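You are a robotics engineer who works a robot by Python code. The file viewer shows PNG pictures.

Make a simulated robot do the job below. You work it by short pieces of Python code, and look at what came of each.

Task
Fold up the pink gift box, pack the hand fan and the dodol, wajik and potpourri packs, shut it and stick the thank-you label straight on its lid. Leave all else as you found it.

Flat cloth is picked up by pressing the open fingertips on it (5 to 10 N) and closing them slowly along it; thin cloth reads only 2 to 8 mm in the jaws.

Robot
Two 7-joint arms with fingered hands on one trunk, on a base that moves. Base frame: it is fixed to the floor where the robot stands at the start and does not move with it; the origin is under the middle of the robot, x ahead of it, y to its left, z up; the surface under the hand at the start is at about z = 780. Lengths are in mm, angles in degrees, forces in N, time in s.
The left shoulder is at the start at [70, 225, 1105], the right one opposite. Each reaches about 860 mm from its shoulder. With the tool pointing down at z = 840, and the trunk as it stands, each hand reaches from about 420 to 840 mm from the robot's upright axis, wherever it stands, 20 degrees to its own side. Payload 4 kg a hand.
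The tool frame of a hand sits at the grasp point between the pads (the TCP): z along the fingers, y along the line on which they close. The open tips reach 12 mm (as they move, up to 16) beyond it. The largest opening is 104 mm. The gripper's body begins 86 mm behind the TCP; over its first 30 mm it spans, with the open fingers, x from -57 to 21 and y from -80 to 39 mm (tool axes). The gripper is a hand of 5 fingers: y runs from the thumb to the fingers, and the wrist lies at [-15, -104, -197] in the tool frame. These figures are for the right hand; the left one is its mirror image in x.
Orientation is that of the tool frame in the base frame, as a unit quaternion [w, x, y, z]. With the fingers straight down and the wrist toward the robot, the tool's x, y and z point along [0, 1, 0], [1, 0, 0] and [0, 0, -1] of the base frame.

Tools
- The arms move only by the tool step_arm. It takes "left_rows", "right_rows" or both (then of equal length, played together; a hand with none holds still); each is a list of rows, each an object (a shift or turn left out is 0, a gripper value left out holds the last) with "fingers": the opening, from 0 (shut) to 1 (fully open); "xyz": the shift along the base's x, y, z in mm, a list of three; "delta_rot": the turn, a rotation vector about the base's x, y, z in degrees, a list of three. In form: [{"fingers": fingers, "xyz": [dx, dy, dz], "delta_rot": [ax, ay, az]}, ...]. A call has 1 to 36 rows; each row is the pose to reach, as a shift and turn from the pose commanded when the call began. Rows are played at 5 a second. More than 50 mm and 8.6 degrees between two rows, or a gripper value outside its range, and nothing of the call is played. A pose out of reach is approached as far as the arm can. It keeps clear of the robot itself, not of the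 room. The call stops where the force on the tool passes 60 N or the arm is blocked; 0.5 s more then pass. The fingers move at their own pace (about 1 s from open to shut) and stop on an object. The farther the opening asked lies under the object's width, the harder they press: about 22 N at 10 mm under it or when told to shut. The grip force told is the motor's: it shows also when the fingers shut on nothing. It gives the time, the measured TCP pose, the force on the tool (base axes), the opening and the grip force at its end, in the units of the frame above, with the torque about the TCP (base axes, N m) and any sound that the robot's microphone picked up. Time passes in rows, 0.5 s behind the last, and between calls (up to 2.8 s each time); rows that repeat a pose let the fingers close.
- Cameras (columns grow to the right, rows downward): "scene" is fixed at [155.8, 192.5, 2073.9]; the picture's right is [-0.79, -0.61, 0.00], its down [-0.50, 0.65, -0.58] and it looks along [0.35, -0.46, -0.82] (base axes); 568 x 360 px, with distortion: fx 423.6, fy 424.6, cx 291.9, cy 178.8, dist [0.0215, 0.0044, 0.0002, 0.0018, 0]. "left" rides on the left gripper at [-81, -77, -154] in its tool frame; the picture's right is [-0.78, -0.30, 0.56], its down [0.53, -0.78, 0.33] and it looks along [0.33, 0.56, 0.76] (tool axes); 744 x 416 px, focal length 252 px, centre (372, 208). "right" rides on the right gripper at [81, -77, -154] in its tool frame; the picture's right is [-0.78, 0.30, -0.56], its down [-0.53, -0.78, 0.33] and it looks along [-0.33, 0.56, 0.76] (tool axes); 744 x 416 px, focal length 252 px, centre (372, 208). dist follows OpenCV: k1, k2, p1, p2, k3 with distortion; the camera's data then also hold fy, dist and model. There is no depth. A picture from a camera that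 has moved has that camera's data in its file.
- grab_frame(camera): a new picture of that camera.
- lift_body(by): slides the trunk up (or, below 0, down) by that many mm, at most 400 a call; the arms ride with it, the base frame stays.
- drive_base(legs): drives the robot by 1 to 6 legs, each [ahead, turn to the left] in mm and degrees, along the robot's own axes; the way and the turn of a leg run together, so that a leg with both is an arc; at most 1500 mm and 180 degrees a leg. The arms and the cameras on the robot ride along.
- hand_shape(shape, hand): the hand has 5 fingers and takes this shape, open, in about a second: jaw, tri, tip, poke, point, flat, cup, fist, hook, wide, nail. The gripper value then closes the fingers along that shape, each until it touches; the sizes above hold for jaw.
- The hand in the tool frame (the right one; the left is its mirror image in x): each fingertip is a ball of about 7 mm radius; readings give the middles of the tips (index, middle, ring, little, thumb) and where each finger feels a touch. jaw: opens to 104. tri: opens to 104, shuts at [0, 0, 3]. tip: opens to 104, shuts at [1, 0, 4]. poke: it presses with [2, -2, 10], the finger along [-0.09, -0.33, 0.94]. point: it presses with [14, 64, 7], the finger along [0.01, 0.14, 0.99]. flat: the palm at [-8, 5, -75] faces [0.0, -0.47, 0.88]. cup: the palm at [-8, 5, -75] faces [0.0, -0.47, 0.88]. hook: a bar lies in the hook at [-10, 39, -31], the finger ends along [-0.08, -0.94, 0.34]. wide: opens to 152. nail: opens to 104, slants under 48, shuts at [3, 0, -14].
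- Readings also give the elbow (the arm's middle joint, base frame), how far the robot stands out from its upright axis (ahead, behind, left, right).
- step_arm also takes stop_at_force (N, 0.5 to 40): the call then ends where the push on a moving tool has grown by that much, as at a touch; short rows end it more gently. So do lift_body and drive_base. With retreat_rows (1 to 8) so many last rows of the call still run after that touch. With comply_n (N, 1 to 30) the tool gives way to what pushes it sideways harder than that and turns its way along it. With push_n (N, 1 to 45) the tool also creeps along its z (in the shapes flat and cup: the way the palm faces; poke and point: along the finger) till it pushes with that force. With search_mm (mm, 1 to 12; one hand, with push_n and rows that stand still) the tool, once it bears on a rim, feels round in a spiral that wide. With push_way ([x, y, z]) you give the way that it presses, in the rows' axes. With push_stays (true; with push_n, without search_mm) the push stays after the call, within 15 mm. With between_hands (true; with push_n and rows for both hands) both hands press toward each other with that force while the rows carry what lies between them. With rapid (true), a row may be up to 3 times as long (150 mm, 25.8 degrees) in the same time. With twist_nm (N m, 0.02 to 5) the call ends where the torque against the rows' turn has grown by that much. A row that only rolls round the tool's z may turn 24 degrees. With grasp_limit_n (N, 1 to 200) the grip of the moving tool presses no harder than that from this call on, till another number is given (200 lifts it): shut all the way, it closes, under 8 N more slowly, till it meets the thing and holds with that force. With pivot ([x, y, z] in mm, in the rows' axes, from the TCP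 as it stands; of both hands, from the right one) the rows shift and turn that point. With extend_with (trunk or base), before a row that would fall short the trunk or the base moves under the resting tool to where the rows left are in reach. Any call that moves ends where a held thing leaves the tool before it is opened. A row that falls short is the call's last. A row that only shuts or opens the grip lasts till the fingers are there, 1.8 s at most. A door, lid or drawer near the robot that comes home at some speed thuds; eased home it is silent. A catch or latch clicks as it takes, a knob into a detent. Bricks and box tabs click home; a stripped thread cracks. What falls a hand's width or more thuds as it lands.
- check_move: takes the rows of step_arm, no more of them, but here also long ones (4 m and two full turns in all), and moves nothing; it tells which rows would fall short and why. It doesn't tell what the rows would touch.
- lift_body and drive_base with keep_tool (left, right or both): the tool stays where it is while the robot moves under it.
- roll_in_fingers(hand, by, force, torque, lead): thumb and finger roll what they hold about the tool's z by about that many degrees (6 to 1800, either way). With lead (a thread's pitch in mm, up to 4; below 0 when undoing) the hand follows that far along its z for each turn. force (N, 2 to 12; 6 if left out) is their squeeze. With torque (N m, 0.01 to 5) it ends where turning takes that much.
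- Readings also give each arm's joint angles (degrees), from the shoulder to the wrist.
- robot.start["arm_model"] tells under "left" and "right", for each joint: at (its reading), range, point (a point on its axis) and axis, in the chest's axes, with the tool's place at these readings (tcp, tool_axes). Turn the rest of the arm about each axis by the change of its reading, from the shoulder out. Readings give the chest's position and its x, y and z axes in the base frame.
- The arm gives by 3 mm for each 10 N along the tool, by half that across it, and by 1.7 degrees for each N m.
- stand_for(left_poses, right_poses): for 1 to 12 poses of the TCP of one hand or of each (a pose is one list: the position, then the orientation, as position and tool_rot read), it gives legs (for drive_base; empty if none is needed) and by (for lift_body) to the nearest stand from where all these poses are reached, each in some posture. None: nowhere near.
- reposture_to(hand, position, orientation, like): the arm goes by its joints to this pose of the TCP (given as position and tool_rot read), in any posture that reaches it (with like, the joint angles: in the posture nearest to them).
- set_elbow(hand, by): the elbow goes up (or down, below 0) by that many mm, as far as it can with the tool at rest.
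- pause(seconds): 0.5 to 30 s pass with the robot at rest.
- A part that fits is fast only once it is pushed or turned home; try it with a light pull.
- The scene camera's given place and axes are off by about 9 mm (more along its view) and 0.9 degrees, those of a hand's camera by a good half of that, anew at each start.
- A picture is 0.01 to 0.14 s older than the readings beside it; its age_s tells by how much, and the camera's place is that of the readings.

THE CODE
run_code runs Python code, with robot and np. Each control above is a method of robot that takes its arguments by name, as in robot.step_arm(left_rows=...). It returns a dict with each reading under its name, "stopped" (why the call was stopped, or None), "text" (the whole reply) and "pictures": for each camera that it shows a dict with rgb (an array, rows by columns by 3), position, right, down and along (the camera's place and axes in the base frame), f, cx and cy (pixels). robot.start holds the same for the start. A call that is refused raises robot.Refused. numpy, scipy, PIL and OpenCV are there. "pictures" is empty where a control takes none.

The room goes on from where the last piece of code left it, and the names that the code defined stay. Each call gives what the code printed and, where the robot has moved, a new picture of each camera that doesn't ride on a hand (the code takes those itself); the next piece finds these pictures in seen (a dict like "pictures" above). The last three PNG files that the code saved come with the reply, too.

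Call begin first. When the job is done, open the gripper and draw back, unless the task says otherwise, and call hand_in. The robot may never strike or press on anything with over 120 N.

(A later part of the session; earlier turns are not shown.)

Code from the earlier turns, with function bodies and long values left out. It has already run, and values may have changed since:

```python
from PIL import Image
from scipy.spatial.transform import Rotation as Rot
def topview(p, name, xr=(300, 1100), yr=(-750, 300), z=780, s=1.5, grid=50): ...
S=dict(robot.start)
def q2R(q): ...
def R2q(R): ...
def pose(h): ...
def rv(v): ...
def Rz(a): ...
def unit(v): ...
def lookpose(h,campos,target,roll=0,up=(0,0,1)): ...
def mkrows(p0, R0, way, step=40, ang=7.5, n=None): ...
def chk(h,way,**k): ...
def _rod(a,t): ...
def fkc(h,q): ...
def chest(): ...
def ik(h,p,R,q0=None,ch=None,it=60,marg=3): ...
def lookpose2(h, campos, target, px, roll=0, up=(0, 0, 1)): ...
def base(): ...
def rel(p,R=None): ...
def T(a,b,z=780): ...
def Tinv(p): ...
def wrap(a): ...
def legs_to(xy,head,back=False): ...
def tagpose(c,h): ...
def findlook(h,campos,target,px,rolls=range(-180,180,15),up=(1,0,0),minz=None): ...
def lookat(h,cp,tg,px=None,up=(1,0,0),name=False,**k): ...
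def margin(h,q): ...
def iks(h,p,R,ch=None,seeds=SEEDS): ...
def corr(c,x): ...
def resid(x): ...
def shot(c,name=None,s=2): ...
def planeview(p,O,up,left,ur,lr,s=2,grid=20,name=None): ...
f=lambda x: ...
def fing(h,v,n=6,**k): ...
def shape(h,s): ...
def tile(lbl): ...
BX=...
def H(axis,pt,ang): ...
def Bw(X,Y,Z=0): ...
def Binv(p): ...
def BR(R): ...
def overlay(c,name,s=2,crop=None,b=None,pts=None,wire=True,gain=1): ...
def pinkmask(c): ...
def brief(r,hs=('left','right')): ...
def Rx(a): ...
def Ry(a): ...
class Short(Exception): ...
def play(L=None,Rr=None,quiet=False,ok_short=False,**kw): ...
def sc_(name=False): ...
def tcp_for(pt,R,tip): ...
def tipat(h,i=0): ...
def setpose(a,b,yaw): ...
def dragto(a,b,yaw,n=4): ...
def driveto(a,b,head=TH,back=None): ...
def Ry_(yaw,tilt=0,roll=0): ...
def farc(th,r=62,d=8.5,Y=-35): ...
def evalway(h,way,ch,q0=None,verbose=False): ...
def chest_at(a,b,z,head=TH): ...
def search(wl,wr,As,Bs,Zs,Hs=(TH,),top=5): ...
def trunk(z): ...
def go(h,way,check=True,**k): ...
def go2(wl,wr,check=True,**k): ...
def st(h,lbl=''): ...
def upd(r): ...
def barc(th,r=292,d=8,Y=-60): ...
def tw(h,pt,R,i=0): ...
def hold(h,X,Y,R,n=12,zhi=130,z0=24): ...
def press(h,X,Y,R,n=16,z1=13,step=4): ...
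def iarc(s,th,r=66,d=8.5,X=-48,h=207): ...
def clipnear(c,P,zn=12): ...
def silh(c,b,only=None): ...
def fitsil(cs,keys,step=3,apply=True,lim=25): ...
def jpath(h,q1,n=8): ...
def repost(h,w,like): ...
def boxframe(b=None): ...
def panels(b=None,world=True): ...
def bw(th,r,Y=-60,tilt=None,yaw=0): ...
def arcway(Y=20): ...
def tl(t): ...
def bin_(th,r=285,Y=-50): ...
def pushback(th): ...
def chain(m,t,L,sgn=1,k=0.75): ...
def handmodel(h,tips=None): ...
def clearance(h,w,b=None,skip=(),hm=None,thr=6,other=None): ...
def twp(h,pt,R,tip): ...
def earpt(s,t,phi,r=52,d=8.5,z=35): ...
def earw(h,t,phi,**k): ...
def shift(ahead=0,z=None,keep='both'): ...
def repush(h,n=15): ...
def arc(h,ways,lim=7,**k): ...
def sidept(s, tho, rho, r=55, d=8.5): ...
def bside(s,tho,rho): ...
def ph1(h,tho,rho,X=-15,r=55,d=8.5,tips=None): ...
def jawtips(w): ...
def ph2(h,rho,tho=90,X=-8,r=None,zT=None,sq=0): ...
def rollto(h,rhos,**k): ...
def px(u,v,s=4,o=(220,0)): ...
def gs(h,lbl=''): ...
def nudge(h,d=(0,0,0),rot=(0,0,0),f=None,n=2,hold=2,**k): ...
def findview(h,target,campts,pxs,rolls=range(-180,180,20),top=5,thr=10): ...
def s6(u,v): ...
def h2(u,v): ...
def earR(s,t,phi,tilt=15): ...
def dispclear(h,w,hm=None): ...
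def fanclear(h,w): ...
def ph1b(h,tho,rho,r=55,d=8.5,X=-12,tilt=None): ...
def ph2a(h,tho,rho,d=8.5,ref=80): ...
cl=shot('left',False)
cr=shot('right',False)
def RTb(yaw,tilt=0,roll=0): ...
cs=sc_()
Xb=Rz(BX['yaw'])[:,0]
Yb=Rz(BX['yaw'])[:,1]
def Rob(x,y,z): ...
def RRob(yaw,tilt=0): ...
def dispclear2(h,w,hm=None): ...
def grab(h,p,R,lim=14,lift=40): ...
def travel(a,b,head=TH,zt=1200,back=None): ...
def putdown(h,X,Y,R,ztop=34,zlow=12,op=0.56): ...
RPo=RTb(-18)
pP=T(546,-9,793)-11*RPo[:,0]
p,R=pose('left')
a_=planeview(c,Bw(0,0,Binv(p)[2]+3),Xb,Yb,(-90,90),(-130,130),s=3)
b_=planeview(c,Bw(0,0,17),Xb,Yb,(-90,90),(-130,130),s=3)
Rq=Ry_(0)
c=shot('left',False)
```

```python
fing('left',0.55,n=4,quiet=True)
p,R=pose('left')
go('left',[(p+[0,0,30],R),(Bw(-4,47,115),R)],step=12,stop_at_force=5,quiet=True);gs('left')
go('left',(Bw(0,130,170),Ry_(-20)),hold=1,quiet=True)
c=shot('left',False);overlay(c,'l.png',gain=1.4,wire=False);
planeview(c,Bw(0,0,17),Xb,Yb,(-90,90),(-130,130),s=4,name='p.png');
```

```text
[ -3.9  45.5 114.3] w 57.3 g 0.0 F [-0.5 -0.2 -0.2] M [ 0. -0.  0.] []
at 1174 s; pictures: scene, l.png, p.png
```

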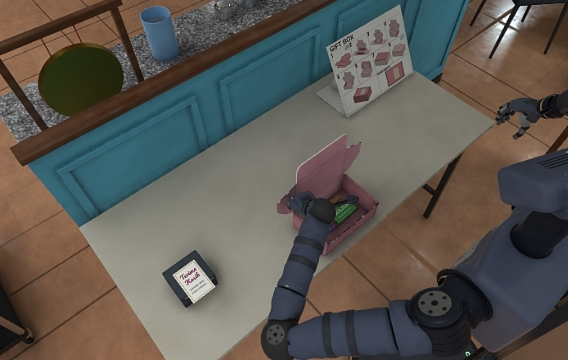

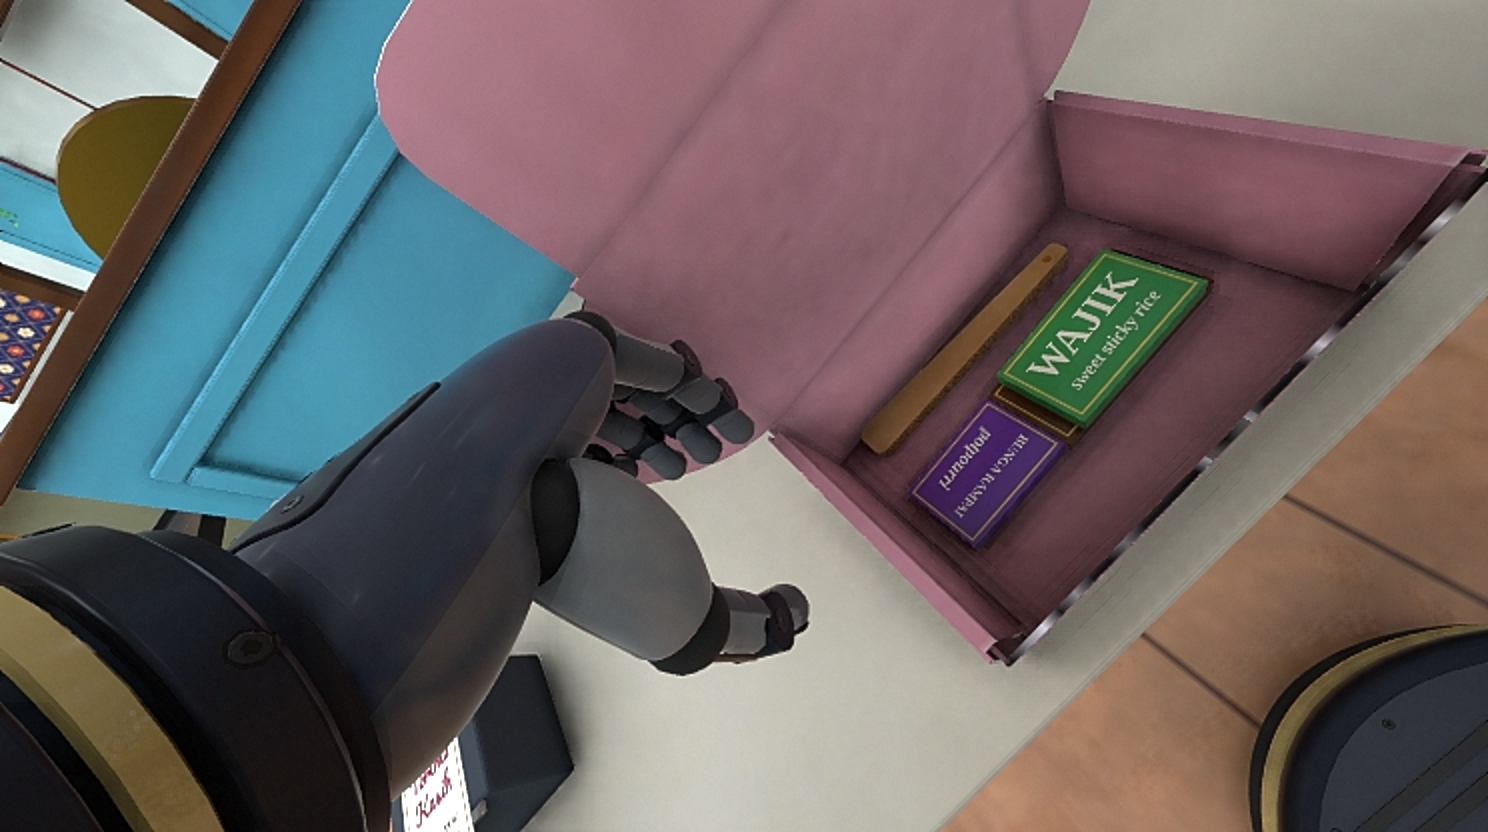

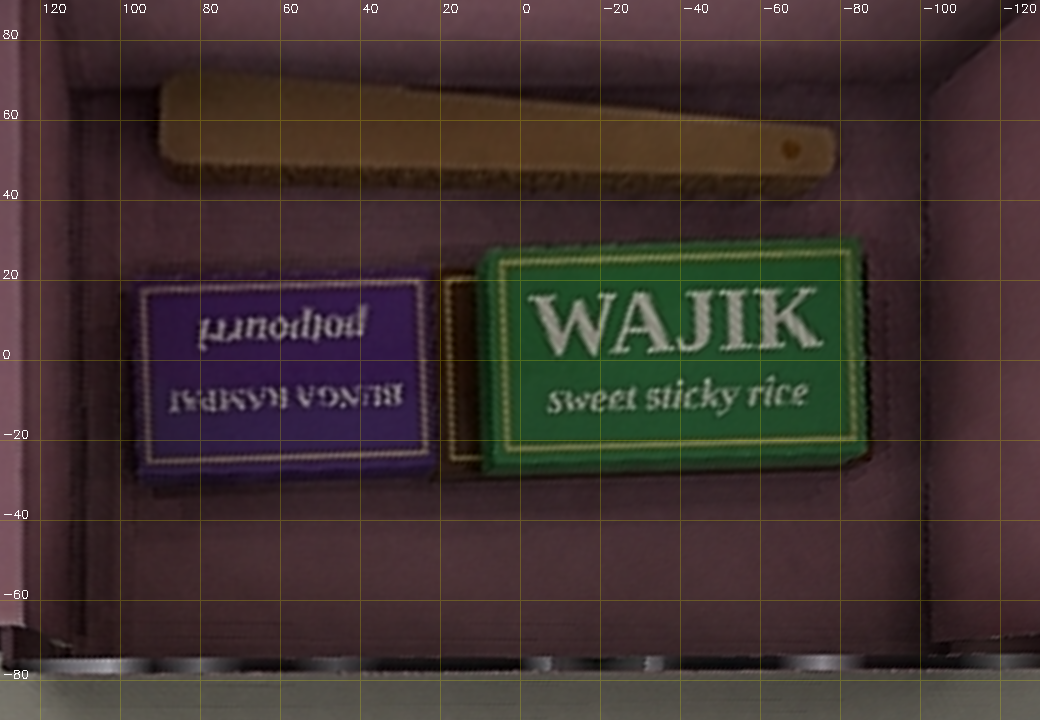

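```python
def tipsH(h,w):
    A=np.array(jawtips(w),float).copy()
    if h=='left': A[:,0]*=-1
    return A
def two_tip(h,pth,pix,zhint,i=0):
    # world targets for thumb and finger i; zhint = wanted tool z
    D=np.linalg.norm(pix-pth)
    ws=np.linspace(0,104,209);ds=np.array([np.linalg.norm(tipsH(h,w)[i]-tipsH(h,w)[4]) for w in ws]);w=ws[np.abs(ds-D).argmin()]
    A=tipsH(h,w);u=unit(A[i]-A[4]);v=unit(np.array([0,0,1.])-u*u[2]);U=unit(pix-pth);V=unit(np.array(zhint,float)-U*(U@zhint))
    R=np.array([U,V,np.cross(U,V)]).T@np.array([u,v,np.cross(u,v)])
    return ((pth+pix)/2-R@(A[i]+A[4])/2,R,w/104)
def Bv(v): return Rz(BX['yaw'])@np.array(v,float)
def onp(name,x,y,z,b=None):
    M=panels(b)[name][1];return (M@np.array([x,y,z,1.]))[:3]
# panel coords: lid s=x-160, tuck d=x-309, +z is the inner face
print(Binv(onp('lid',309,0,0)),Binv(onp('lid',300,0,10)),Binv(onp('lid',160,0,0)))
def fork(h,tau,var,beta,D=58,Ys=85,Yp=90,ss=133,up=0):
    sg=1 if h=='left' else -1;b=dict(BX,tuck=tau)
    sup=onp('lid',160+ss,sg*Ys,9,b)
    ds=np.linspace(15,75,121);P=[onp('tuck',309+d,sg*Yp,-8.7,b) for d in ds[[0,-1]]]
    P=P[0]+(P[1]-P[0])*np.linspace(0,1,121)[:,None];k=np.abs(np.linalg.norm(P-sup,axis=1)-D).argmin();pu=P[k]
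    z=Bv([np.sin(np.radians(beta)),-sg*np.cos(np.radians(beta)),-np.tan(np.radians(up))])
    w=two_tip(h,sup,pu,z) if var==1 else two_tip(h,pu,sup,z)
    return w,b,ds[k]
for var in (1,2):
    for beta in (0,20,35):
        print('var',var,'beta',beta)
        for tau in (0,35,70,103):
            w,b,d=fork('left',tau,var,beta)
            o=iks('left',w[0],w[1])
            print('  ',tau,round(d),round(w[2],2),clearance('left',w,b,hm=handmodel('left',jawtips(w[2]*104)),thr=3),'|',(round(o[0][0]),o[0][1].round()) if o else None)
```

```text
[ 80.6   0.  233.4] [ 70.5  -0.  224.5] [80.3  0.  84.4]
var 1 beta 0
   0 39 0.41 palm/fL:-1 thbT/lid:-0 idxT/tuck:0 idx/tuck:2 wrist/fL:2 | (42, array([ 39.,  24., -40.,  53.,  -1.,  73.,  90.]))
   35 44 0.41 thb/fL:-0 thb/lid:-0 thbT/lid:-0 idxT/tuck:0 palm/fL:0 thbT/fL:1 wrist/fL:1 idx/tuck:3 | (13, array([ 51.,  17., -47.,  29.,  -1., 102.,  70.]))
   70 54 0.41 thb/fL:-10 thb/lid:-7 thbT/lid:-7 thbT/fL:-4 idxT/tuck:0 palm/fL:0 | None
   103 66 0.41 thb/fL:-14 thb/lid:-10 thbT/lid:-10 thbT/fL:-5 idxT/tuck:0 palm/fL:2 | None
var 1 beta 20
   0 39 0.41 idx/tuck:-3 idxT/tuck:-3 thbT/lid:-0 | (63, array([ 40.,  40., -61.,  76.,  33.,  52.,  57.]))
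   35 44 0.41 idx/tuck:-2 idxT/tuck:-2 thbT/lid:0 | (39, array([ 33.,  24., -34.,  59.,  -1.,  76.,  58.]))
   70 54 0.41 thb/lid:-3 thbT/lid:-3 wrist/fL:-2 thb/fL:-1 idx/tuck:-0 idxT/tuck:-0 thbT/fL:-0 palm/fL:1 | None
   103 66 0.41 thb/fL:-15 thb/lid:-10 thbT/lid:-10 thbT/fL:-5 palm/fL:-2 idxT/tuck:0 | None
var 1 beta 35
   0 39 0.41 idx/tuck:-7 idxT/tuck:-7 thbT/lid:-0 | (54, array([ 26.,  39., -44.,  90.,  34.,  34.,  40.]))
   35 44 0.41 idx/tuck:-6 idxT/tuck:-6 thbT/lid:0 | (51, array([ 29.,  31., -45.,  72.,  21.,  64.,  34.]))
   70 54 0.41 wrist/fL:-3 idx/tuck:-3 idxT/tuck:-3 thbT/lid:0 thb/lid:0 | (6, array([ 44.,  15., -37.,  32.,  -4., 109.,  30.]))
   103 66 0.41 thb/fL:-15 thb/lid:-10 thbT/lid:-10 thbT/fL:-5 palm/fL:-3 idxT/tuck:0 idx/tuck:3 | None
var 2 beta 0
   0 39 0.41 palm/fL:-5 idx/fL:-4 thbT/tuck:-0 idxT/lid:0 idx/lid:3 | (25, array([ 74.,  39., -78.,  62., 139., -81., 118.]))
   35 44 0.41 palm/fL:-9 idx/fL:-8 idx/lid:-3 idxT/lid:-3 thbT/tuck:-0 idxT/fL:2 | (43, array([ 61.,  46., -61.,  80., 121., -67., 108.]))
   70 54 0.41 idx/fL:-11 idx/lid:-8 idxT/lid:-8 palm/fL:-8 mid/fL:-3 idxT/fL:-1 thbT/tuck:-0 mid/lid:0 | (50, array([ 33.,  38., -26.,  94., -86.,  62., -91.]))
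   103 66 0.41 mid/fL:-11 palm/fL:-11 ring/fL:-10 mid/lid:-10 midT/lid:-10 idx/lid:-8 idxT/lid:-8 lit/fL:-7 ring/lid:-7 ringT/lid:-7 idx/fL:-6 litT/fL:-2 ringT/fL:-1 idxT/fL:-0 thbT/tuck:-0 lit/lid:0 litT/lid:0 midT/fL:2 | (47, array([ 27.,  45., -35.,  96., 117., -32.,  36.]))
var 2 beta 20
   0 39 0.41 thbT/tuck:-2 thb/tuck:-1 idxT/lid:0 | (38, array([ 52.,  40., -42.,  83., -74.,  77., -29.]))
   35 44 0.41 thbT/tuck:-1 thb/tuck:-0 idxT/lid:1 idx/lid:3 | (46, array([ 39.,  44., -35.,  98., -85.,  59., -45.]))
   70 54 0.41 idx/fL:-6 idx/lid:-5 idxT/lid:-5 thbT/tuck:-0 idxT/fL:1 thb/tuck:1 | (43, array([ 23.,  39., -23., 101., -88.,  47., -82.]))
   103 66 0.41 mid/fL:-12 ring/fL:-11 mid/lid:-10 midT/lid:-10 palm/fL:-10 idx/fL:-9 ring/lid:-8 idx/lid:-8 idxT/lid:-8 ringT/lid:-6 lit/fL:-6 litT/fL:-1 lit/lid:-1 litT/lid:-1 idxT/fL:-0 thbT/tuck:-0 ringT/fL:1 | (42, array([ 25.,  43., -34.,  95., 122., -31.,  32.]))
var 2 beta 35
   0 39 0.41 thb/tuck:-5 thbT/tuck:-5 idxT/lid:0 | (48, array([ 53.,  45., -47.,  96., -84.,  66.,  -9.]))
   35 44 0.41 thb/tuck:-4 thbT/tuck:-4 idxT/lid:1 | (35, array([  38.,   50.,  -42.,  109., -101.,   43.,  -18.]))
   70 54 0.41 idx/lid:-3 idxT/lid:-3 thbT/tuck:-2 thb/tuck:-2 idx/fL:-1 | (38, array([ 17.,  39., -24., 106., -93.,  33., -73.]))
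   103 66 0.41 palm/fL:-12 idx/fL:-11 mid/fL:-11 ring/fL:-11 ring/lid:-10 mid/lid:-10 midT/lid:-10 idx/lid:-8 idxT/lid:-8 ringT/lid:-6 lit/fL:-5 lit/lid:-1 litT/lid:-1 litT/fL:-1 idxT/fL:-0 thbT/tuck:-0 | (39, array([ 23.,  42., -32.,  94., 125., -32.,  29.]))
at 1174 s; pictures: none, as the robot has not moved
```

```python
def fork2(h,tau,beta,D=58,Ys=86,Yp=90,ss=133,gs_=9,gp=8.7,up=0):
    sg=1 if h=='left' else -1;b=dict(BX,tuck=tau)
    sup=onp('lid',160+ss,sg*Ys,gs_,b)
    ds=np.linspace(15,75,121);P=[onp('tuck',309+d,sg*Yp,-gp,b) for d in ds[[0,-1]]]
    P=P[0]+(P[1]-P[0])*np.linspace(0,1,121)[:,None];k=np.abs(np.linalg.norm(P-sup,axis=1)-D).argmin();pu=P[k]
    z=Bv([np.sin(np.radians(beta)),-sg*np.cos(np.radians(beta)),-np.tan(np.radians(up))])
    return two_tip(h,pu,sup,z),b,ds[k]
def tuckpath(D=64):
    W=[]
    for tau in range(0,71,10):
        w,b,d=fork2('left',tau,14+tau*0.32,D=D,gs_=9+max(0,tau-45)*0.14,gp=9.5-tau*0.01);W.append((tau,w,b,d))
    R=w[1];f=w[2];A=tipsH('left',f*104)
    for tau,d in ((80,58),(88,56),(96,54),(103,52)):
        b=dict(BX,tuck=tau);W.append((tau,(onp('tuck',309+d,90,-8.7,b)-R@A[4],R,f),b,d))
    return W
TP=tuckpath()
for tau,w,b,d in TP: print(tau,round(d),Binv(w[0]),round(w[2],2),clearance('left',w,b,hm=handmodel('left',jawtips(w[2]*104)),thr=3))
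wpre=fork2('left',0,14,D=70,gs_=17,gp=17)[0]
wpre0=(wpre[0]+Bv([-10,70,0]),wpre[1],wpre[2])
for f in (0,.3,.6,1): print('pre',clearance('left',(wpre[0]*f+wpre0[0]*(1-f),wpre[1]),hm=handmodel('left',jawtips(wpre[2]*104)),thr=8))
WH=[(Bw(-80,20,130),Ry_(0)),(Bw(-80,20,58),Ry_(0))]
search([wpre0,wpre]+[x[1] for x in TP],WH,[-460,-420,-380],[-406,-350],[1130,1200,1270],top=8)
```

```text
0 45 [ 77.3  90.2 248.7] 0.47 thbT/tuck:-0 idxT/lid:0 thb/tuck:1
10 46 [ 72.9  90.  249.2] 0.47 thbT/tuck:-1 thb/tuck:0 idxT/lid:0
20 48 [ 68.4  89.8 249.2] 0.47 thbT/tuck:-1 thb/tuck:-0 idxT/lid:0
30 50 [ 63.8  89.6 248.4] 0.47 thbT/tuck:-2 thb/tuck:-1 idxT/lid:0
40 52 [ 59.2  89.4 246.8] 0.47 thbT/tuck:-2 thb/tuck:-2 idxT/lid:0
50 55 [ 53.9  89.2 244.7] 0.47 thbT/tuck:-2 thb/tuck:-2 idxT/lid:1 idx/lid:2
60 59 [ 48.4  89.2 241.6] 0.47 thbT/tuck:-3 thb/tuck:-1 idx/lid:2 idxT/lid:2
70 64 [ 43.2  89.2 237.5] 0.47 thbT/tuck:-3 thb/tuck:1 idx/lid:1 idxT/lid:1
80 58 [ 44.2  89.2 226.1] 0.47 thbT/tuck:-2 thb/tuck:0 idx/lid:0 idxT/lid:0 idx/fL:2
88 56 [ 44.1  89.2 218.2] 0.47 thbT/tuck:-1 idx/lid:0 idxT/lid:0 thb/tuck:1 idx/fL:2
96 54 [ 45.1  89.2 210.5] 0.47 idx/lid:-1 idxT/lid:-1 thbT/tuck:-0 idx/fL:1 thb/tuck:1
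103 52 [ 47.1  89.2 204.3] 0.47 idx/lid:-3 idxT/lid:-3 idx/fL:-1 thbT/tuck:-0 thb/tuck:2 idxT/fL:2
pre 
pre 
pre 
pre thbT/tuck:8
[24.7, -460.0, -350.0, 1270.0, -11.2, 25.0, 28.0, 1015.0, 1093.0]
[23.4, -420.0, -350.0, 1270.0, -11.2, 28.0, 23.0, 1063.0, 1086.0]
[22.0, -460.0, -350.0, 1200.0, -11.2, 22.0, 22.0, 1002.0, 1058.0]
[21.1, -420.0, -406.0, 1270.0, -11.2, 25.0, 21.0, 1018.0, 1083.0]
[19.9, -460.0, -406.0, 1270.0, -11.2, 20.0, 26.0, 1012.0, 1090.0]
[18.1, -380.0, -350.0, 1270.0, -11.2, 18.0, 18.0, 1059.0, 1079.0]
[17.3, -460.0, -406.0, 1200.0, -11.2, 17.0, 20.0, 981.0, 1056.0]
[17.0, -420.0, -350.0, 1200.0, -11.2, 18.0, 17.0, 1009.0, 1052.0]
at 1174 s; pictures: none, as the robot has not moved
```

```python
go('left',(Bw(-40,260,200),Ry_(-30)),quiet=True)
trunk(1270)
go('right',[(Bw(-150,-250,300),Ry_(0),0.35),(Bw(-80,20,150),Ry_(0),0.35)],hold=1)
cr=shot('right',False);cl=shot('left',False);cs=sc_()
try: fitsil([cl,cr,cs],['x','y','yaw','F','lid'],apply=False)
except Exception as e: print(e)
overlay(cr,'r.png',gain=1.3);overlay(cl,'l.png',gain=1.3);
```

```text
trunk 1268.5 None
Traceback (most recent call last):
  File "code163", line 4, in <module>
    go('right',[(Bw(-150,-250,300),Ry_(0),0.35),(Bw(-80,20,150),Ry_(0),0.35)],hold=1)
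    ~~^^^^^^^^^^^^^^^^^^^^^^^^^^^^^^^^^^^^^^^^^^^^^^^^^^^^^^^^^^^^^^^^^^^^^^^^^^^^^^^
  File "code36", line 9, in go
    if not t.startswith('every'): raise Short(t[:330])
                                  ^^^^^^^^^^^^^^^^^^^^
Short: right hand would fall short: row 1, 2, 3, 4, 5, 6, 7 (row 1: joint 4 at its end (1 is at the shoulder); short by 19.0 mm and 1.0 degrees; another posture of the arm reaches the last pose; with extend_with the robot looks for a place from which the rows are in reach)
right fingertips at the last pose, as now bent (base frame): [[
at 1176 s; pictures: scene
```

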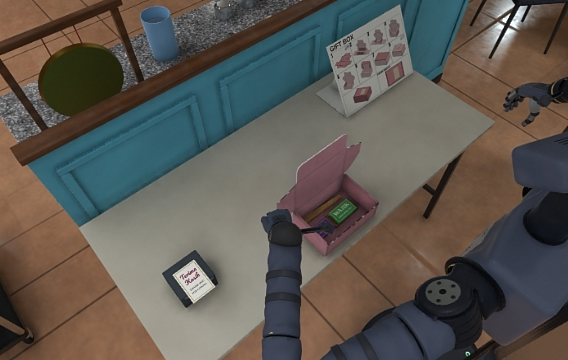

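```python
go('right',[(Bw(-70,-450,300),Ry_(0),0.35),(Bw(-40,-220,230),Ry_(0),0.35),(Bw(-80,20,150),Ry_(0),0.35)],hold=1)
cr=shot('right',False);cl=shot('left',False);cs=sc_()
try: fitsil([cl,cr,cs],['x','y','yaw','F','lid'],apply=False)
except Exception as e: print(e)
overlay(cr,'r.png',gain=1.3);overlay(cl,'l.png',gain=1.3);
```

```text
t=1180.8 stop=
 r B=[-79.   19.9 151.3] F(B)=[0.3 0.7 0.4] w=36.1 g=0.0 touch=None q=[50, 12, -78, 111, 15, -101, 80]
fit {'x': 489.2, 'y': -489.4, 'yaw': -11.6, 'F': 89.4, 'lid': 1.9} 14339 13863
at 1181 s; pictures: scene, r.png, l.png
```

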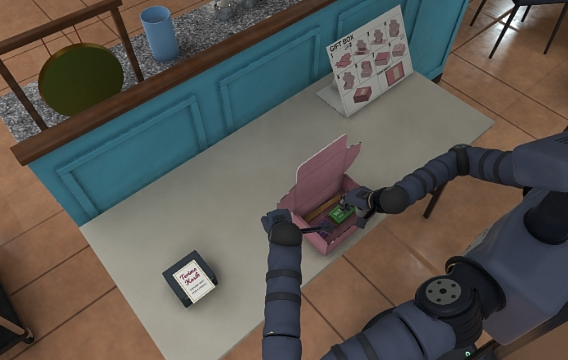

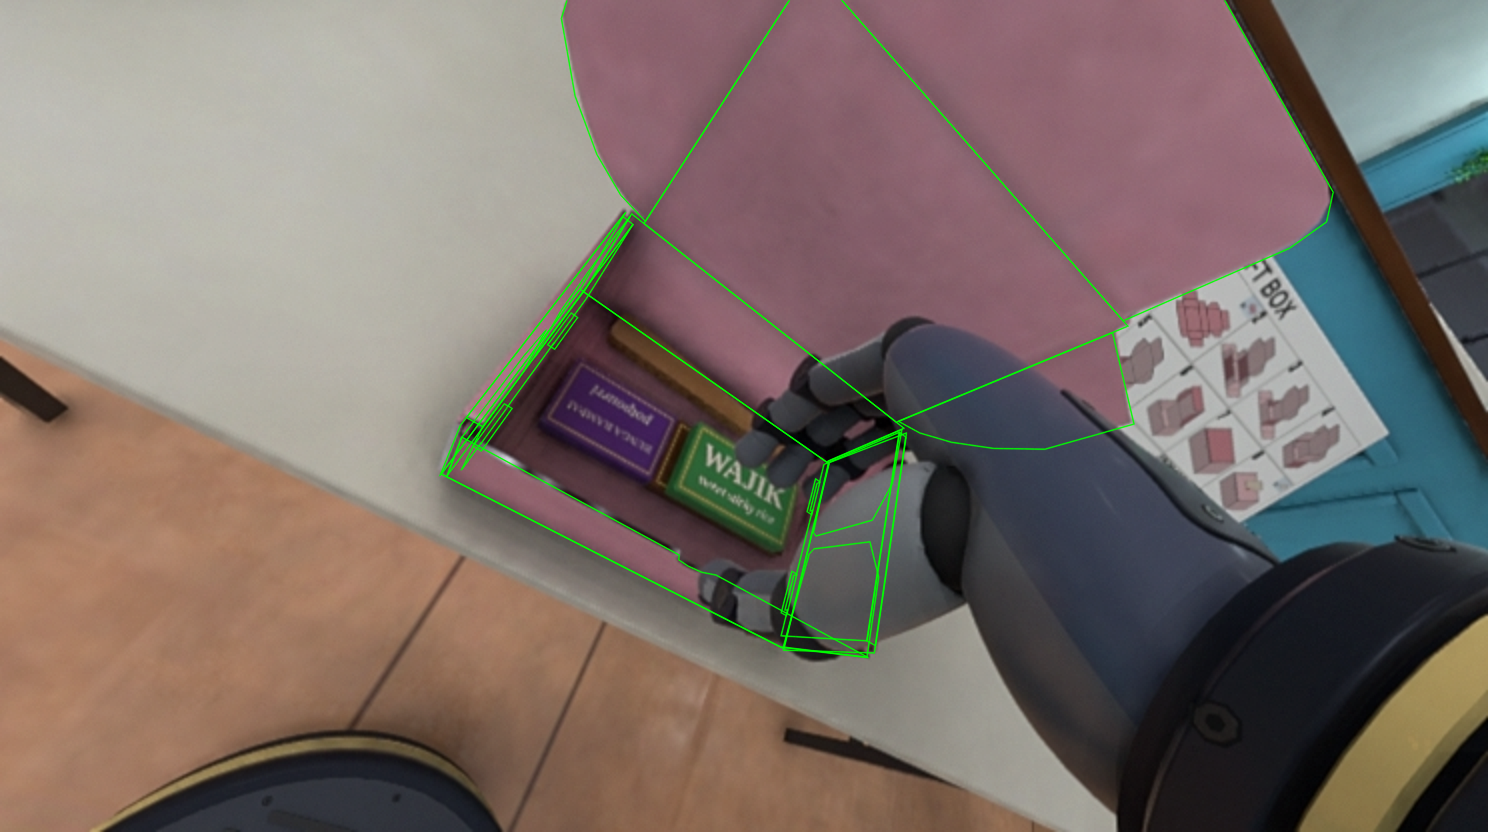

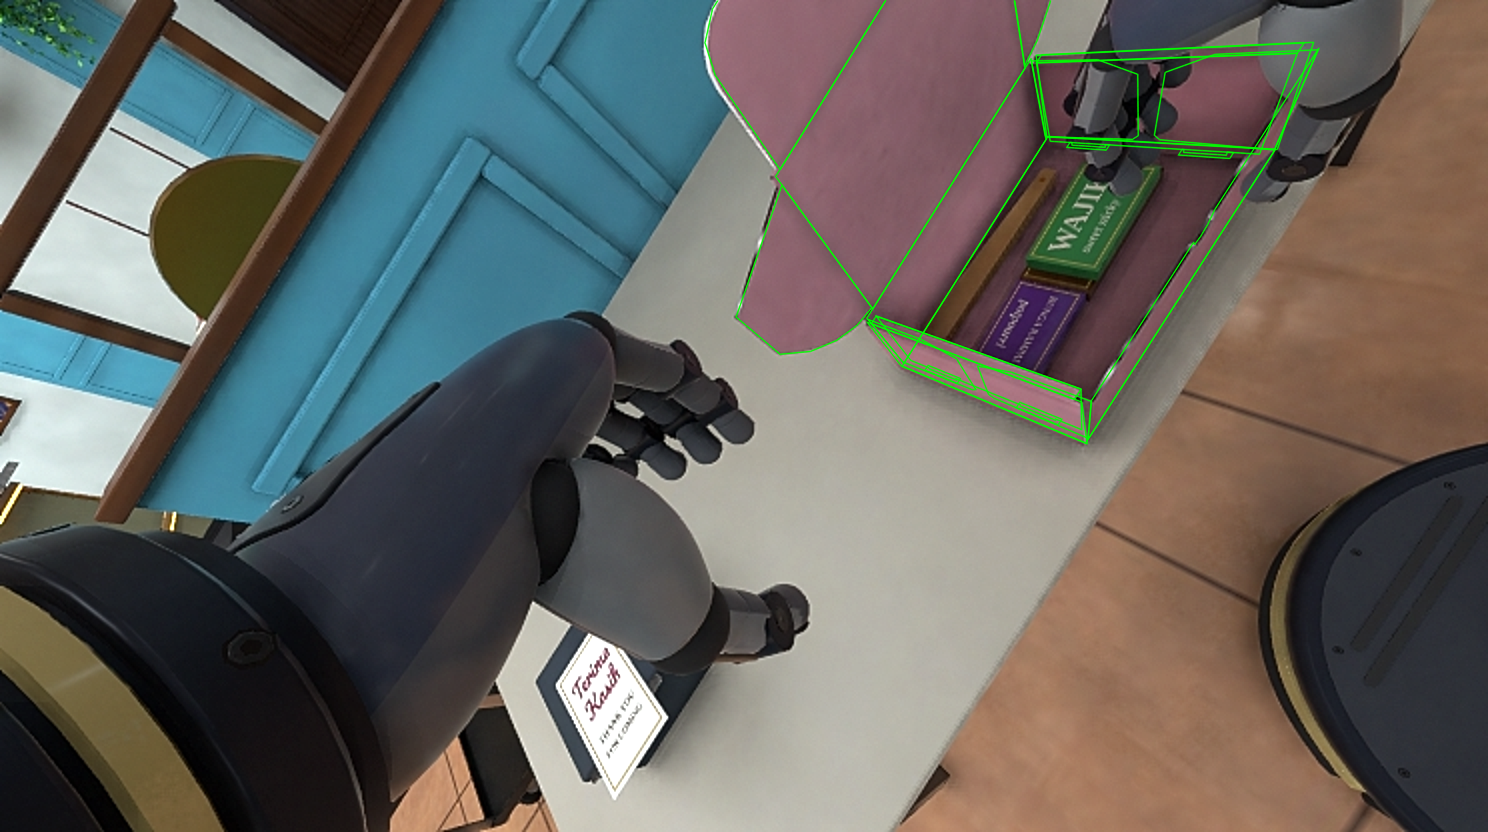

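```python
def holdfront(h,Y):
    go(h,[(Bw(-79.5,Y,110),Ry_(0),0.3),(Bw(-79.5,Y,60),Ry_(0),0.3)],step=15,stop_at_force=4,quiet=True);gs(h)
    if S['stopped']: raise Short('stopped')
    fing(h,0,n=6,grasp_limit_n=22,quiet=True);gs(h)
    for i in range(4):
        nudge(h,(0,0,-1.0),f=0)
        if S[h+'_wrist_force'][2]>6: break
holdfront('right',20)
print(S['right_touch'])
```

```text
[-81.1  21.4  61.3] w 33.2 g 0.2 F [-0.5  0.3  0.4] M [-0.  0.  0.] []
 [-80.9  21.2  61.4] w 0.0 g 22.0 F [ 0.1 -0.6 -0.5] M [-0.   0.   0.1] []
 [-80.2  20.8  60.8] w 0.0 g 22.4 F [-0.1  0.4  2.5] M [-0.  -0.   0.1] []
 [-80.1  20.6  60.6] w 0.0 g 22.0 F [-0.  -0.4  5. ] M [-0.   0.   0.1] []
 [-80.   20.6  60.5] w 0.0 g 22.9 F [ 0.1 -0.3  6.9] M [-0.1 -0.   0.1] []
[[7.5, 0.3, 3.8], [-9.3, -1.0, 3.8], [-27.3, -1.4, 0.2], [-42.3, -2.3, -11.8], [1.1, -2.9, 1.8]]
at 1191 s; pictures: scene
```

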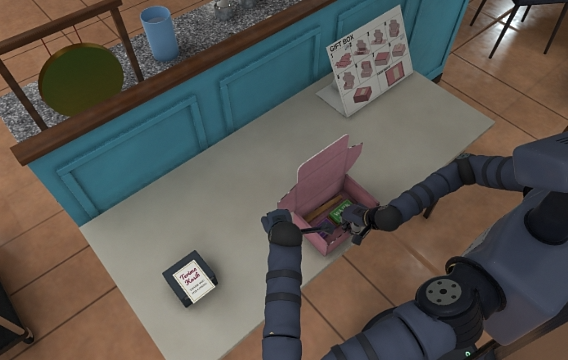

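```python
from scipy.spatial.transform import Slerp
def interp(w0,w1,n=8):
    sl=Slerp([0,1],Rot.from_matrix([w0[1],w1[1]]))
    return [(w0[0]*(1-f)+w1[0]*f,sl(f).as_matrix()) for f in np.linspace(0,1,n+1)[1:]]
def pathclear(h,way,b=None,thr=10,hm=None,n=6,start=None):
    oh='right' if h=='left' else 'left';w0=start or pose(h);ohm=handmodel(oh);hm=hm or handmodel(h);bad=0
    for k,w in enumerate(way):
        for j,x in enumerate(interp(w0,w,n)):
            s=clearance(h,x,b,hm=hm,thr=thr,other=(oh,pose(oh),ohm))
            if s: print(k,j,s);bad+=1
        w0=w
    return bad
wm=(Bw(40,270,250),wpre[1],wpre[2])
print(np.degrees(Rot.from_matrix(wpre[1]@pose('left')[1].T).magnitude()))
pathclear('left',[wm,wpre0])
print(chk('left',[wm,wpre0,wpre]+[x[1] for x in TP])[:400])
print(evalway('left',interp(pose('left'),wm)+[wpre0,wpre]+[x[1] for x in TP],chest(),q0=S['left_joint angles'],verbose=True))
```

```text
169.29666728016701
every row is in reach
left fingertips at the last pose, as now bent (base frame): [[580.0, -423.0, 961.0], [567.0, -428.0, 952.0], [554.0, -430.0, 942.0], [541.0, -425.0, 927.0], [533.0, -408.0, 1014.0]]
[ 60.5  69.3 -59.1 112.3  78.  -69.4  29.8] 0.2 [-331.4  508.9  433.8]
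[ 63.1  63.7 -59.3 102.2  83.5 -79.3  41.9] 0.1 [-303.3  494.4  426.1]
[ 64.7  59.1 -59.7  91.4  89.4 -87.   53.4] 0.1 [-281.2  480.3  420.5]
[ 65.4  55.4 -59.9  80.6  95.8 -92.9  64.9] 0.0 [-264.6  467.7  415.3]
[ 65.2  52.6 -59.8  70.7 102.5 -97.3  77.1] 0.0 [-253.7  457.5  409.3]
[ 63.9  50.9 -59.2  63.  109.7 -99.9  90.7] 0.1 [-249.   451.2  402.1]
[  61.5   50.7  -58.    58.6  117.6 -100.   106.1] 0.1 [-251.9  450.4  393.6]
[ 58.   52.1 -56.4  58.4 125.8 -96.6 123.3] 0.2 [-263.2  456.   385.2]
[ 59.5  43.4 -58.3  64.1 123.  -86.7 133. ] 0.0 [-230.4  419.9  371.4]
[ 60.6  37.1 -60.   65.9 120.6 -81.  138.5] 0.1 [-209.2  390.7  364.5]
[ 57.2  40.9 -58.5  74.4 116.7 -71.5 133.4] 0.0 [-228.   409.1  357.8]
[ 54.   45.  -58.   83.2 112.5 -61.8 134.1] 0.0 [-247.4  427.   354.6]
[ 50.5  48.3 -57.7  90.7 107.6 -51.8 134.5] 0.0 [-266.4  441.3  351. ]
[ 46.6  51.  -57.5  96.6 102.2 -41.5 134. ] 0.0 [-284.4  451.8  346.3]
[ 42.3  52.6 -57.3 100.6  97.  -31.3 132.1] 0.0 [-300.2  458.   339.3]
[ 37.5  53.1 -56.6 102.8  93.6 -21.7 126.9] 0.1 [-314.5  460.   329.1]
[ 31.4  51.8 -53.4 102.8  97.7 -14.4 112.5] 0.1 [-329.3  455.8  311.5]
[ 20.3  45.7 -41.  100.4 110.  -15.9  84.3] 0.0 [-354.8  433.3  270.4]
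[ 18.7  43.7 -39.1  98.6 111.2 -17.4  80.8] 0.0 [-358.5  425.5  261. ]
[ 17.6  42.5 -38.   97.5 112.  -18.2  78.5] 0.2 [-361.5  420.5  255.1]
[ 16.7  41.2 -36.9  96.1 112.8 -19.3  76.3] 0.2 [-363.5  414.9  249.4]
[ 16.3  40.  -36.1  94.7 113.4 -20.3  74.5] 0.2 [-364.1  409.6  244.7]
(np.float64(15.003664091143918), np.float64(1024.7476539709128))
at 1191 s; pictures: scene
```

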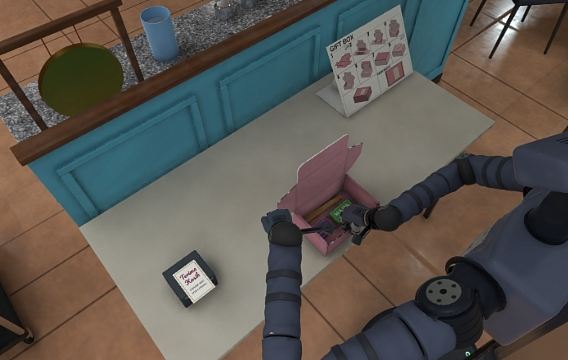

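```python
go('left',[wm,wpre0],hold=1,quiet=True)
go('left',[wpre],step=12,stop_at_force=3,hold=1)
print([Binv(tipat('left',i)) for i in (0,4)])
cl=shot('left',False);cr=shot('right',False);overlay(cl,'l.png',gain=1.3);overlay(cr,'r.png',gain=1.3);
```

```text
t=1199.9 stop=
 l B=[ 76.3  91.6 249.4] F(B)=[ 0.2 -0.7  0.4] w=54.4 g=0.1 touch=None q=[60, 38, -60, 67, 121, -80, 139]
[array([ 62.8,  86.4, 217.8]), array([ 96.1,  91.4, 277.9])]
at 1200 s; pictures: scene, l.png, r.png
```

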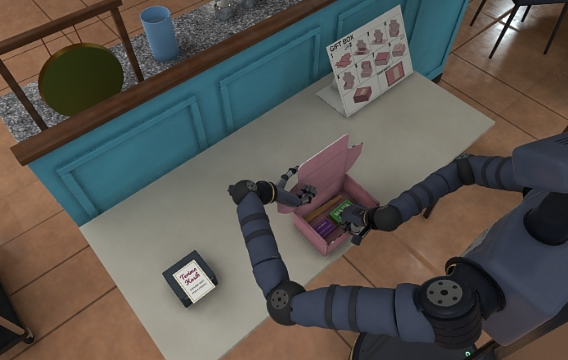

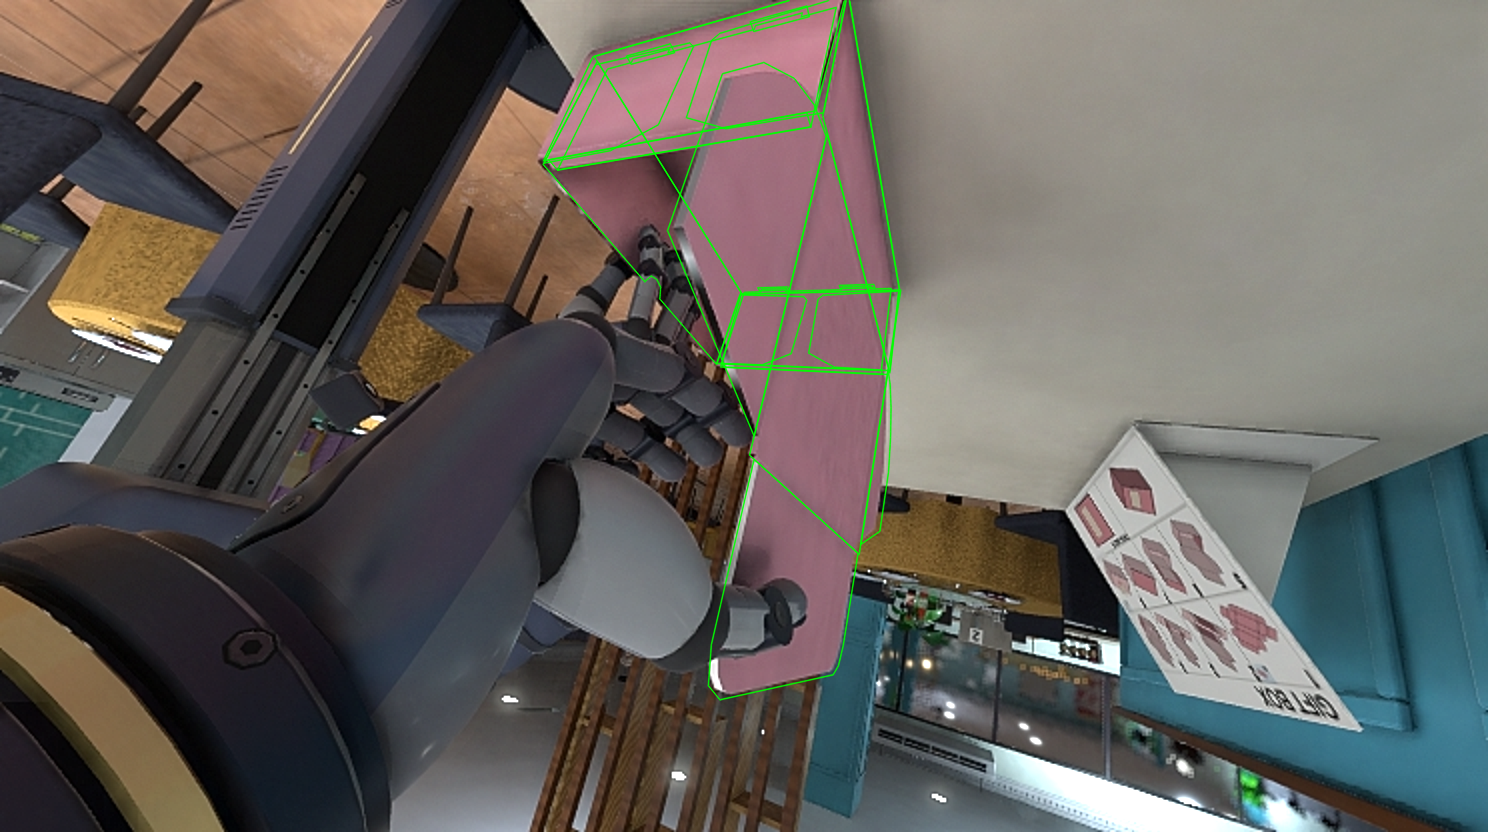

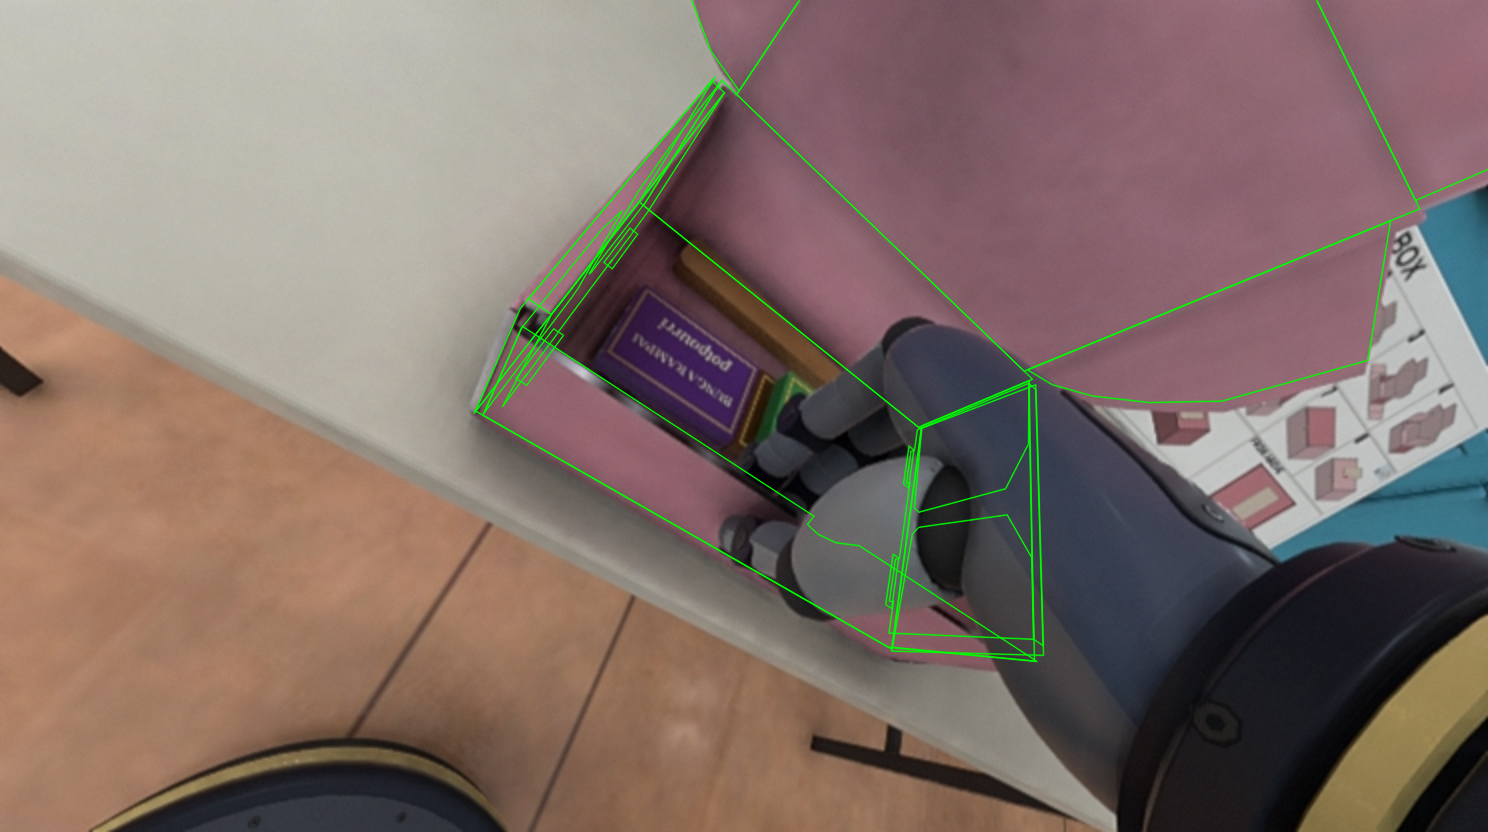

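```python
def stl(h):
    print('idx',Binv(tipat(h,0)),'thb',Binv(tipat(h,4)),'F',Rz(-BX['yaw'])@np.array(S[h+'_wrist_force']),[None if t is None else 1 for t in (S[h+'_touch'] or [])])
for tau,w,b,d in TP[:5]:
    r=go('left',[w],step=6,ang=4,stop_at_force=7,quiet=True);stl('left')
    if r['stopped']: break
cl=shot('left',False);overlay(cl,'l.png',gain=1.3,b=b);gs('right')
```

```text
Traceback (most recent call last):
  File "code168", line 5, in <module>
    r=go('left',[w],step=6,ang=4,stop_at_force=7,quiet=True);stl('left')
                                                             ~~~^^^^^^^^
  File "code168", line 3, in stl
    print('idx',Binv(tipat(h,0)),'thb',Binv(tipat(h,4)),'F',Rz(-BX['yaw'])@np.array(S[h+'_wrist_force']),[None if t is None else 1 for t in (S[h+'_touch'] or [])])
                                                                                                                                             ~^^^^^^^^^^^^
KeyError: 'left_touch'
at 1201 s; pictures: scene
```

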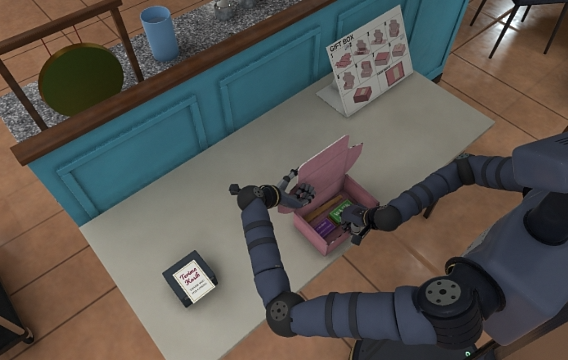

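```python
def stl(h):
    print('idx',Binv(tipat(h,0)),'thb',Binv(tipat(h,4)),'F',Rz(-BX['yaw'])@np.array(S[h+'_wrist_force']),[None if t is None else 1 for t in (S.get(h+'_touch') or [])])
stl('left')
for tau,w,b,d in TP[1:5]:
    r=go('left',[w],step=6,ang=4,stop_at_force=7,quiet=True);stl('left')
    if r['stopped']: break
cl=shot('left',False);overlay(cl,'l.png',gain=1.3,b=b);gs('right')
```

```text
idx [ 71.8  88.2 218.7] thb [ 91.5  90.9 277.2] F [-0.   0.1  0.1] []
idx [ 72.2  83.3 217.9] thb [ 83.7  87.8 279.1] F [-1.1  1.6  0.3] [1, None, None, None, 1]
idx [ 70.1  85.4 215.3] thb [ 74.4  89.8 279.5] F [-3.1 -1.8 -0.7] [1, None, None, None, 1]
idx [ 69.8  86.8 217.4] thb [ 63.6  91.6 281. ] F [-2.  -0.7 -1.9] [1, None, None, None, 1]
idx [ 72.4  84.7 221.5] thb [ 52.8  87.5 281.4] F [-2.2  0.7 -2.1] [1, None, None, None, 1]
 [-77.6  20.5  59.5] w 0.0 g 22.1 F [ 2.3 -0.5  6.7] M [ 0.  -0.   0.3] []
at 1206 s; pictures: scene, l.png
```

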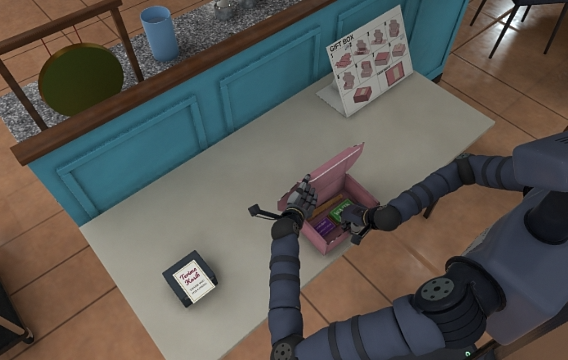

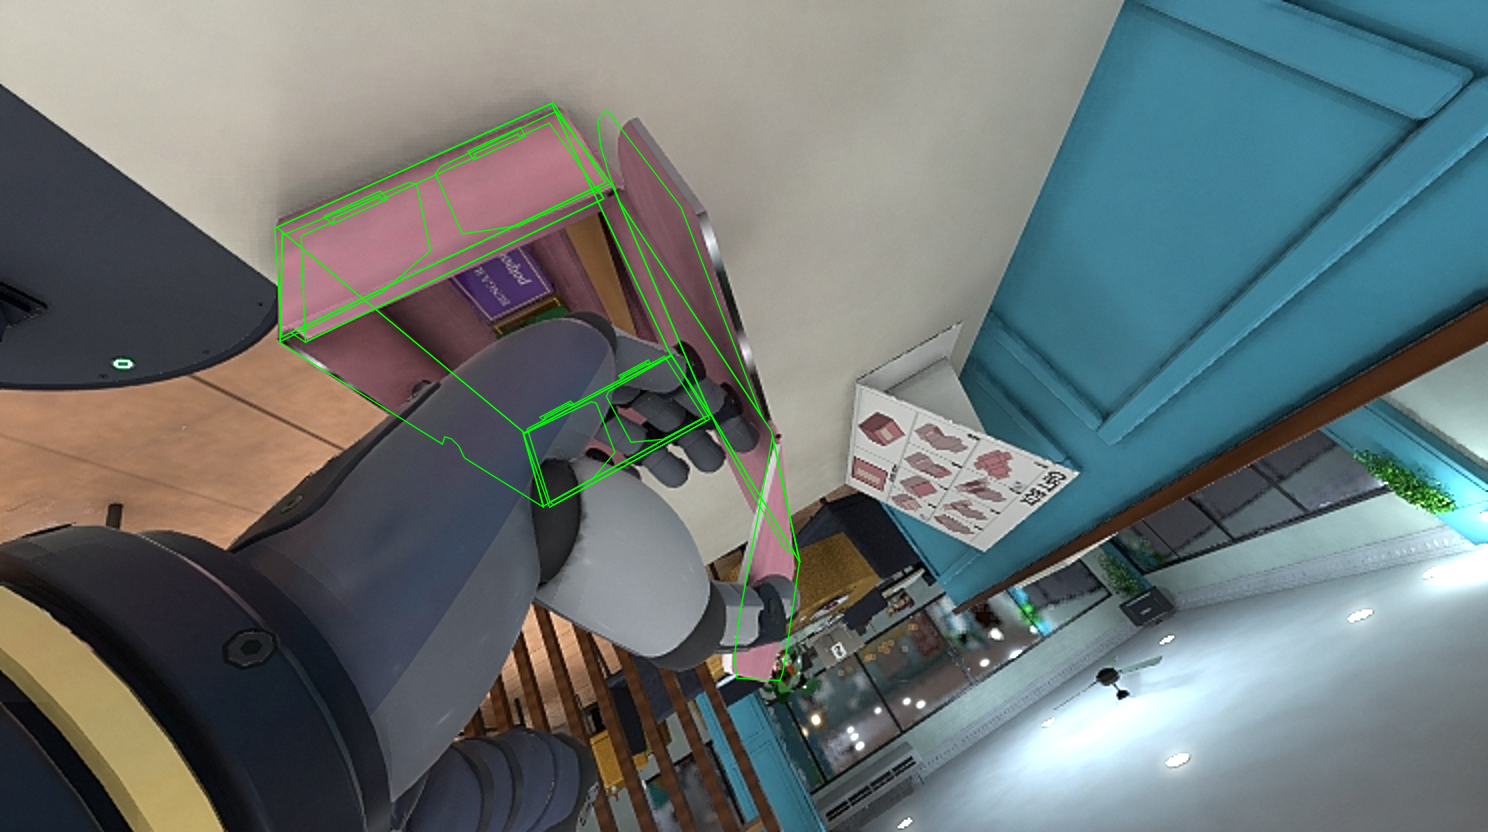

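```python
for tau,w,b,d in TP[5:10]:
    r=go('left',[w],step=6,ang=4,stop_at_force=7,quiet=True);stl('left')
    if r['stopped']: break
cl=shot('left',False);overlay(cl,'l.png',gain=1.3,b=b);gs('right')
cs=sc_();overlay(cs,'s.png',s=6,crop=(260,120,400,270),b=b);
```

```text
idx [ 72.5  86.1 219.4] thb [ 46.   89.3 276.5] F [-1.2 -0.6 -0.6] [1, None, None, None, 1]
idx [ 68.8  85.9 219.1] thb [ 35.   90.9 270. ] F [-1.6 -0.3  1.1] [1, None, None, None, 1]
idx [ 68.8  85.8 219.1] thb [ 23.5  89.9 264.9] F [-1.1  0.6  2.4] [1, None, None, None, 1]
idx [ 70.3  86.8 208.3] thb [ 23.4  90.6 255.4] F [-0.9  1.6  4.5] [1, None, None, None, 1]
idx [ 68.2  85.4 197.9] thb [ 24.   90.3 246.6] F [-0.9  0.7  1.5] [None, None, None, None, 1]
 [-79.7  21.   59.5] w 0.0 g 21.7 F [ 0.7 -0.4  5.7] M [-0.  -0.   0.2] []
at 1212 s; pictures: scene, l.png, s.png
```

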